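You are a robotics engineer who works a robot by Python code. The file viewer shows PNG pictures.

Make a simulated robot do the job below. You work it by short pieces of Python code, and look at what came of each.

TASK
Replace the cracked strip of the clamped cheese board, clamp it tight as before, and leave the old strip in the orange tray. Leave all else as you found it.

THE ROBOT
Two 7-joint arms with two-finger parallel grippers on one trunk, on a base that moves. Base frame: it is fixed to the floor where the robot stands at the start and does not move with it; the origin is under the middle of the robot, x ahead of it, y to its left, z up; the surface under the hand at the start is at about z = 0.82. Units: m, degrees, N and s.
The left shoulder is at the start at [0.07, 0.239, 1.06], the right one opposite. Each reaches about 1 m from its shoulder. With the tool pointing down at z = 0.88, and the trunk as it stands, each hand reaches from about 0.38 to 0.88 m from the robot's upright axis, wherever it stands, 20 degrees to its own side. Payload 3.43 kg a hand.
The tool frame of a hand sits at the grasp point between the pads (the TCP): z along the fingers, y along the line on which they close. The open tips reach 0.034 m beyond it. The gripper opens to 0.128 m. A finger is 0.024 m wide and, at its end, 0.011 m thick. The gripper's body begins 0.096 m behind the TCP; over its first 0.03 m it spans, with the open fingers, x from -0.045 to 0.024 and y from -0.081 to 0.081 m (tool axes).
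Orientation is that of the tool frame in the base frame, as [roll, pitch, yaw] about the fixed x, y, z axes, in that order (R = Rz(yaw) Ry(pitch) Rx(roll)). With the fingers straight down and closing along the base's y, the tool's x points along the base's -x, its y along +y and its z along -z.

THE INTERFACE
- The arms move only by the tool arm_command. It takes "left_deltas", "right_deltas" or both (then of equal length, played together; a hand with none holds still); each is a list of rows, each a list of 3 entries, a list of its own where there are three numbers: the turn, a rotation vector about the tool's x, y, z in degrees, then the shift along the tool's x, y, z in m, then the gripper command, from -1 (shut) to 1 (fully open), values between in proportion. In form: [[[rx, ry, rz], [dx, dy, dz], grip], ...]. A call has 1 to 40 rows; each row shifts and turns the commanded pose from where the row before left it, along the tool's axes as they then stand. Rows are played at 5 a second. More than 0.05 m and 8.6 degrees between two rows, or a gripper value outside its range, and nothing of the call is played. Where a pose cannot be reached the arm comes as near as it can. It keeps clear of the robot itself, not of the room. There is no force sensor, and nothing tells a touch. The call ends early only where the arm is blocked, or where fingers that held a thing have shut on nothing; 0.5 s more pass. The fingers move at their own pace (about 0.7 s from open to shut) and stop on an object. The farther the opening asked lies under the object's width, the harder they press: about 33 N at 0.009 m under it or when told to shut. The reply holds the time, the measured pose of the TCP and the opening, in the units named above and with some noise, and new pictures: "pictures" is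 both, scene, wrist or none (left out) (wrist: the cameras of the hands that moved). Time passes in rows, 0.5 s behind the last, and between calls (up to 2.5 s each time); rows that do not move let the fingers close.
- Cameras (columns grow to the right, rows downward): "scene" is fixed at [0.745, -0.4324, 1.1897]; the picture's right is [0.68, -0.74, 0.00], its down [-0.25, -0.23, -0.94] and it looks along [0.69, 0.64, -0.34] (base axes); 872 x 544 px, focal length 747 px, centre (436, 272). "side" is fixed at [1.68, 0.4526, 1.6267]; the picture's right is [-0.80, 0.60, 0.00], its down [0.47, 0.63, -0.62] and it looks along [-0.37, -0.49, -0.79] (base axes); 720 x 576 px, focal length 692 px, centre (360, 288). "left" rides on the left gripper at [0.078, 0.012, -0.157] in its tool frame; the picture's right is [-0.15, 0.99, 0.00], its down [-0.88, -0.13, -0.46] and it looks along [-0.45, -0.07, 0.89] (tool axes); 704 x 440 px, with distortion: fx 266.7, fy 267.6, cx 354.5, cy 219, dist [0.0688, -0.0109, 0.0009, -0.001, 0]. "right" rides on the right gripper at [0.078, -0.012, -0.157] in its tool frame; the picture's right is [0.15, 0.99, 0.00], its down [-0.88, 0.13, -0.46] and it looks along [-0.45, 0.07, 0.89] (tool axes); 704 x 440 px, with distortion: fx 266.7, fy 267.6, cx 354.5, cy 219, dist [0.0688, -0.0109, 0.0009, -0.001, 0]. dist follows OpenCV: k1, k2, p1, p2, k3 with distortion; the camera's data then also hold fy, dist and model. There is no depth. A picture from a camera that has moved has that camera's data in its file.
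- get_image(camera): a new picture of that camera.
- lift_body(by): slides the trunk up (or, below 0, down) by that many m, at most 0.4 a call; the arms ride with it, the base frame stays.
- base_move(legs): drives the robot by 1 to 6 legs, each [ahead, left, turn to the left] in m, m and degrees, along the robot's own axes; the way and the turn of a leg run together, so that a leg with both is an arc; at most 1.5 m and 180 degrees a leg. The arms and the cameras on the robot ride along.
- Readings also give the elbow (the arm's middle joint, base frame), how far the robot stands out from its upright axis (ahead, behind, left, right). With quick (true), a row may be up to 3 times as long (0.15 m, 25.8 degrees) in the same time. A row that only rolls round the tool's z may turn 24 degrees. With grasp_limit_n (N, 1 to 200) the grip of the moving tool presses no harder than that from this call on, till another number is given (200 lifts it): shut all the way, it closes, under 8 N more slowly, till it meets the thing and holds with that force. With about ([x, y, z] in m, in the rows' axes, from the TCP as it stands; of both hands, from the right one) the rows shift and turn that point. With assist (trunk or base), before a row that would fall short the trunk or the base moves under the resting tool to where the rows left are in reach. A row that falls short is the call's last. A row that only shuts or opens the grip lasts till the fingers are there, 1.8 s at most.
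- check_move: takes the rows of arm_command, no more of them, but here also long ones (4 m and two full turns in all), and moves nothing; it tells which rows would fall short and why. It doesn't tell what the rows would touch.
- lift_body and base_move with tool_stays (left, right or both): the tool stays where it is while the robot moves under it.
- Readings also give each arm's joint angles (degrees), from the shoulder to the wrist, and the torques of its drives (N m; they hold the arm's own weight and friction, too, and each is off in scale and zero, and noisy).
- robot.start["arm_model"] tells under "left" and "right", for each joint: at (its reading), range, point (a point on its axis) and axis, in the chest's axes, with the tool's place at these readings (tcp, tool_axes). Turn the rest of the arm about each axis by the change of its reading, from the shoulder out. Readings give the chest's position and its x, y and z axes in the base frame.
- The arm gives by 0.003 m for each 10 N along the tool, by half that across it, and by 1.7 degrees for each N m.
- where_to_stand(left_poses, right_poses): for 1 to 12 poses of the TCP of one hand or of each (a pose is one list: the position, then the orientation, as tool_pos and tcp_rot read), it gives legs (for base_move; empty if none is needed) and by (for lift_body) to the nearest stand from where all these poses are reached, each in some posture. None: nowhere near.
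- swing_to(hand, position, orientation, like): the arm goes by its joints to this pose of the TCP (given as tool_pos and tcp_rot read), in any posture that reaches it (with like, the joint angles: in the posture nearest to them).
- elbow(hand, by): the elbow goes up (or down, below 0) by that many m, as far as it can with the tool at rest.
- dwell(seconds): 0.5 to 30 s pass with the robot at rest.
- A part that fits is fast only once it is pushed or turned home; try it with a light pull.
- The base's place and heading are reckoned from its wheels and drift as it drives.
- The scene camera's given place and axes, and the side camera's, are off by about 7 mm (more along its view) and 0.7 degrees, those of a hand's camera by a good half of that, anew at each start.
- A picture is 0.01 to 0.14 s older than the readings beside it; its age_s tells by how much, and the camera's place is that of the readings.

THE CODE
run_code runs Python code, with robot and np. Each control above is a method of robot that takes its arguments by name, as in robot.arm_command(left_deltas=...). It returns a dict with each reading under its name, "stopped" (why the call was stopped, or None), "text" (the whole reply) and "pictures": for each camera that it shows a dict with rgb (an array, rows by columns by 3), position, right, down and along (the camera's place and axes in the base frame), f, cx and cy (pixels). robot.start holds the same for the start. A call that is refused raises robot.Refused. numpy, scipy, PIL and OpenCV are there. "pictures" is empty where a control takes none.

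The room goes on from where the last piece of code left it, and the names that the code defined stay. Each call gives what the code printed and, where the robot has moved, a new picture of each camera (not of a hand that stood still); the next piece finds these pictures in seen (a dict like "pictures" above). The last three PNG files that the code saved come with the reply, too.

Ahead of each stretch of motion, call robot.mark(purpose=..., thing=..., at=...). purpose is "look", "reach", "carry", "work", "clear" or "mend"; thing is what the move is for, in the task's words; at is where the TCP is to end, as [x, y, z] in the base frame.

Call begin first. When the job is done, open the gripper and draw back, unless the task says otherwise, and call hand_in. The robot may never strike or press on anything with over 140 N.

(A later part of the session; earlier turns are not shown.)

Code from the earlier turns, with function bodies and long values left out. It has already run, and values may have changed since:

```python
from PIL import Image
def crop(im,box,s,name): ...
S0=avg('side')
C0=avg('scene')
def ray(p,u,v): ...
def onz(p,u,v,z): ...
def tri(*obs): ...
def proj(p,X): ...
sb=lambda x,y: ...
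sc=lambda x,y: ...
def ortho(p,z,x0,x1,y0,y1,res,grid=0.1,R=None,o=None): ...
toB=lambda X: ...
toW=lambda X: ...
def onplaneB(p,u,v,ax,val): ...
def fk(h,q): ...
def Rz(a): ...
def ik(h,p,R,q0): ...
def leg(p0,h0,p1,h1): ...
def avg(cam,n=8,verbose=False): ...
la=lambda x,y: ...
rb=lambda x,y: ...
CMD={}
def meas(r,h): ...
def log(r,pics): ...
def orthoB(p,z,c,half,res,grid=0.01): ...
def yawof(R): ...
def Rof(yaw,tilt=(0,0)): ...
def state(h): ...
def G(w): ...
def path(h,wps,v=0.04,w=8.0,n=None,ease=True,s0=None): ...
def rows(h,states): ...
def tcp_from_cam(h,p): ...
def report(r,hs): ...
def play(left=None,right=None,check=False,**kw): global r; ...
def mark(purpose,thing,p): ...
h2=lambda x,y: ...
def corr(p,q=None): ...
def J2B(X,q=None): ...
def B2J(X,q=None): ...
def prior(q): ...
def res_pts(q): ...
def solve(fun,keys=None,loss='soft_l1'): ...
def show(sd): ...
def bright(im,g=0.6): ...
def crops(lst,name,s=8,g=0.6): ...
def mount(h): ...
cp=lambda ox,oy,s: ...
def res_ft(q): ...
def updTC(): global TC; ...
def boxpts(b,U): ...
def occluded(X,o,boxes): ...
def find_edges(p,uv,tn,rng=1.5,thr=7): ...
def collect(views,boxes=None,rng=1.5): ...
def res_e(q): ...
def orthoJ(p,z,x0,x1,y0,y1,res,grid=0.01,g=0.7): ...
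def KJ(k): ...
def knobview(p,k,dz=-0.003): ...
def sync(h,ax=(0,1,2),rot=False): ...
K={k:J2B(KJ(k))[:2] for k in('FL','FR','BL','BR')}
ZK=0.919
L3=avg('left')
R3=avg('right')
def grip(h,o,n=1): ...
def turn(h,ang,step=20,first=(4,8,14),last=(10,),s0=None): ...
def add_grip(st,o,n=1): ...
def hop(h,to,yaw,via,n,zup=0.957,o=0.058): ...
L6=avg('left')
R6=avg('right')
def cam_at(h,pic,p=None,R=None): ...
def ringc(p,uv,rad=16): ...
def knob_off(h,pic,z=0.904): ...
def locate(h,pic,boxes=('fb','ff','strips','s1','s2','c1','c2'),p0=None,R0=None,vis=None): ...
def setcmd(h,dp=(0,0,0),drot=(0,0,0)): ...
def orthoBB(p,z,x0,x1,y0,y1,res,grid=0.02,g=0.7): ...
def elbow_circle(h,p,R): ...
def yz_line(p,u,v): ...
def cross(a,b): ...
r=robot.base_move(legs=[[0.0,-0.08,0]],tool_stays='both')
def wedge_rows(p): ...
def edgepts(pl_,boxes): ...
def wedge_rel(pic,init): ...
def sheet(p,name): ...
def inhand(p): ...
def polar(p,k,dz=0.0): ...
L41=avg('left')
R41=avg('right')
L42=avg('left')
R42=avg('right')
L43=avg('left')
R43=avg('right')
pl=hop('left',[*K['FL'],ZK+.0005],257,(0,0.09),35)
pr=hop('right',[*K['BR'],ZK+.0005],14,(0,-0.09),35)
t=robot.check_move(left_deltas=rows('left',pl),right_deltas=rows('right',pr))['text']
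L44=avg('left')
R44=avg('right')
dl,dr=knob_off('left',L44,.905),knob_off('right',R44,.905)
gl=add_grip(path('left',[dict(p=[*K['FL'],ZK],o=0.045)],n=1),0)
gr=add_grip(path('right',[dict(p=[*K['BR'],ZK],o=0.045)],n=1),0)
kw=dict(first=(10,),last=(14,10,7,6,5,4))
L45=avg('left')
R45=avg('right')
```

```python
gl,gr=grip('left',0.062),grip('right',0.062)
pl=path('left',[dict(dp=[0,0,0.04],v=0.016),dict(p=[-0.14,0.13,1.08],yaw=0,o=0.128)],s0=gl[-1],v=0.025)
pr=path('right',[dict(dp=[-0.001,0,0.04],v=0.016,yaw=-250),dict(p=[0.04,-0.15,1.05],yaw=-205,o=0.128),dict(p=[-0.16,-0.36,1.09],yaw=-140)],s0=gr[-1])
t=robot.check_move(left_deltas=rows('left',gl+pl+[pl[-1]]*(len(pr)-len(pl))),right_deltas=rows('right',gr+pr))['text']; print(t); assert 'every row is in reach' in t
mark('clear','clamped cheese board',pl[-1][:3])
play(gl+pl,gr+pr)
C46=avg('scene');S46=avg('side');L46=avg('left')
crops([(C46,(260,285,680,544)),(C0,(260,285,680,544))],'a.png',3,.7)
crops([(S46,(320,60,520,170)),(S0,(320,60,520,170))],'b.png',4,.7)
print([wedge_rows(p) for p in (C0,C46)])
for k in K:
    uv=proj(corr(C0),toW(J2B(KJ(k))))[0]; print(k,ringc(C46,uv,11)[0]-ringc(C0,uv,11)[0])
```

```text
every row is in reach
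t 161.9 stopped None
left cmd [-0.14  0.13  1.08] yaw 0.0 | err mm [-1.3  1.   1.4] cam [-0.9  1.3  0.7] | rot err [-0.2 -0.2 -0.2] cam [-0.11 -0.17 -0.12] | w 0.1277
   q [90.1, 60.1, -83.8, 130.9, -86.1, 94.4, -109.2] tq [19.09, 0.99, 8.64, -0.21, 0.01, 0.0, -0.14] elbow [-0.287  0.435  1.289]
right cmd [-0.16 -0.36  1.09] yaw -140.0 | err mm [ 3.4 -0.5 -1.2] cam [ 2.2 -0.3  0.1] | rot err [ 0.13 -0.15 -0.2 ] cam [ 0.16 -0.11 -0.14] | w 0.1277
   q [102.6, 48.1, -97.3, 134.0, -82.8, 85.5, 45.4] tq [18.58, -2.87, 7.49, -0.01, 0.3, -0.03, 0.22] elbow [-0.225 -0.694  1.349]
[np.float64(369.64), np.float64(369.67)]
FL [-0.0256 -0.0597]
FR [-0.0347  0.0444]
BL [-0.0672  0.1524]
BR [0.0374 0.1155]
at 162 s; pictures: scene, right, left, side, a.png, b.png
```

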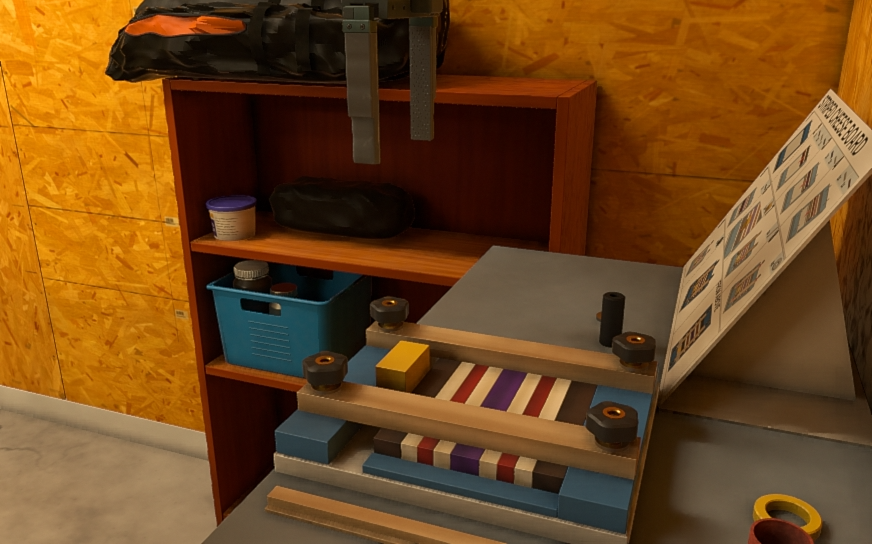

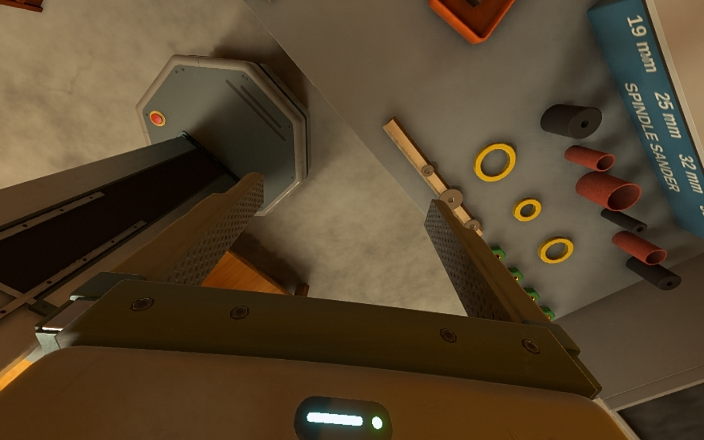

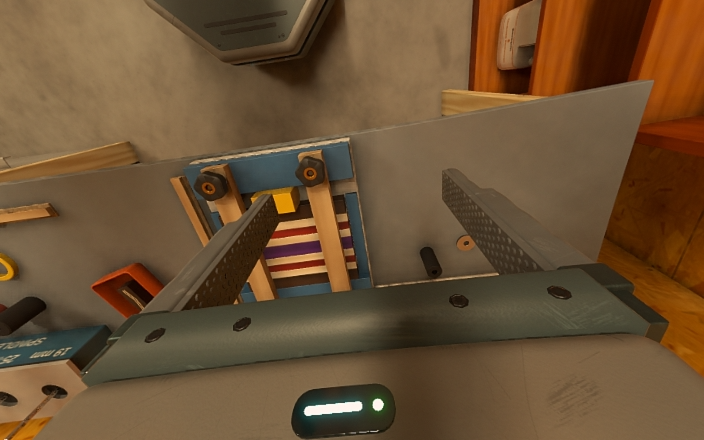

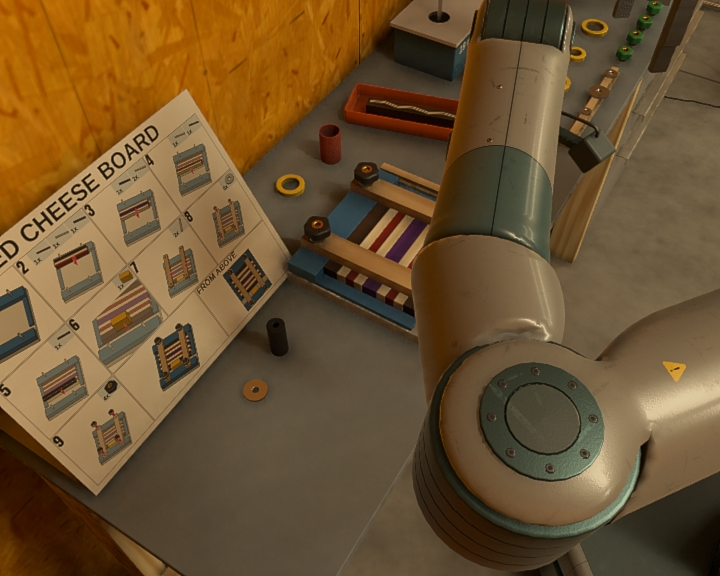

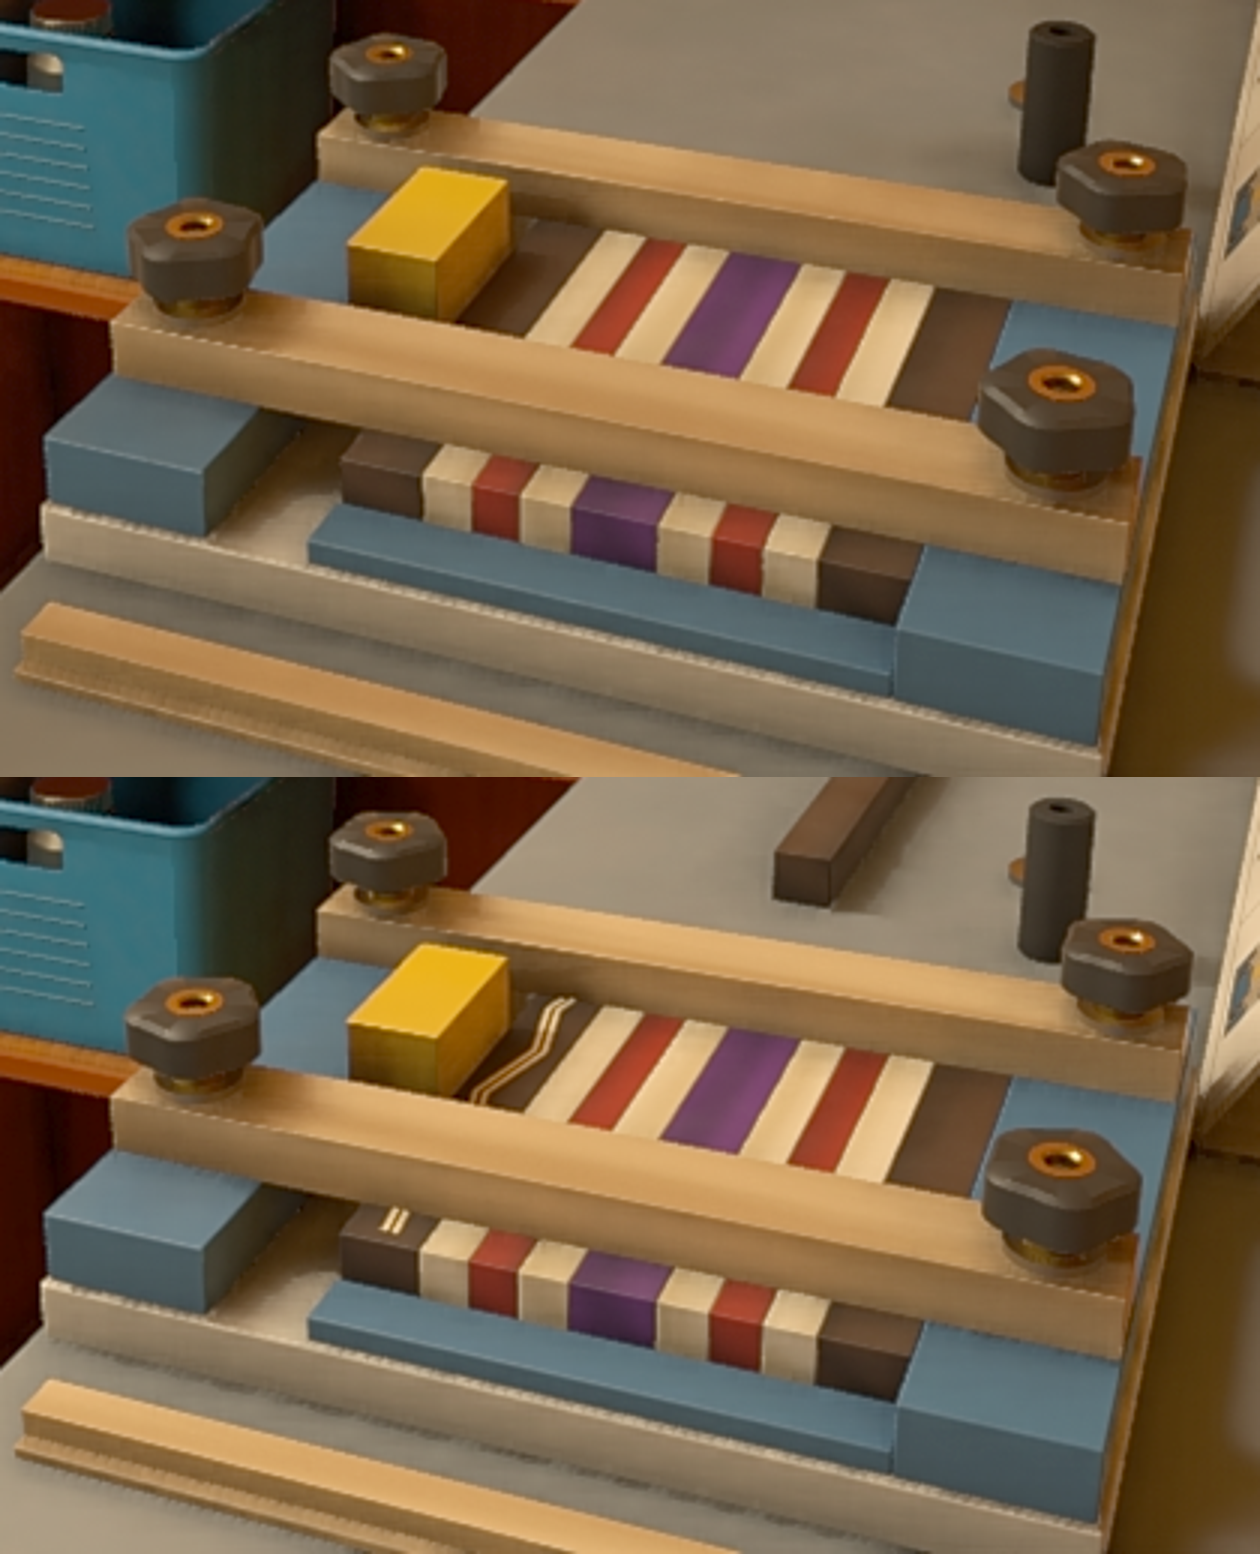

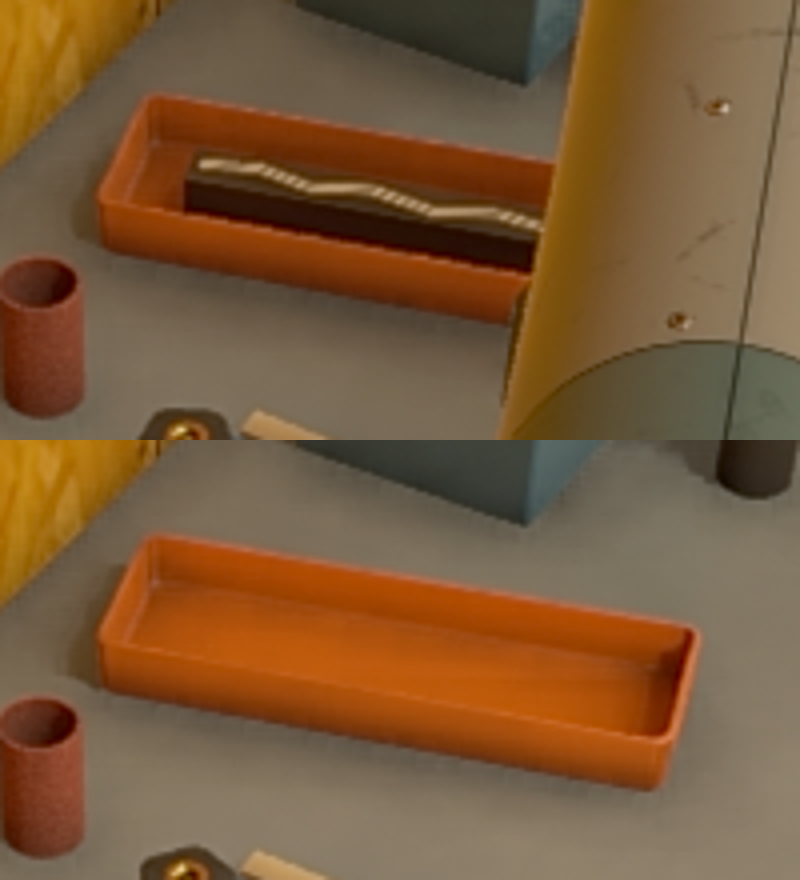

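Request:
hand_in()

```text
Handed in.
```

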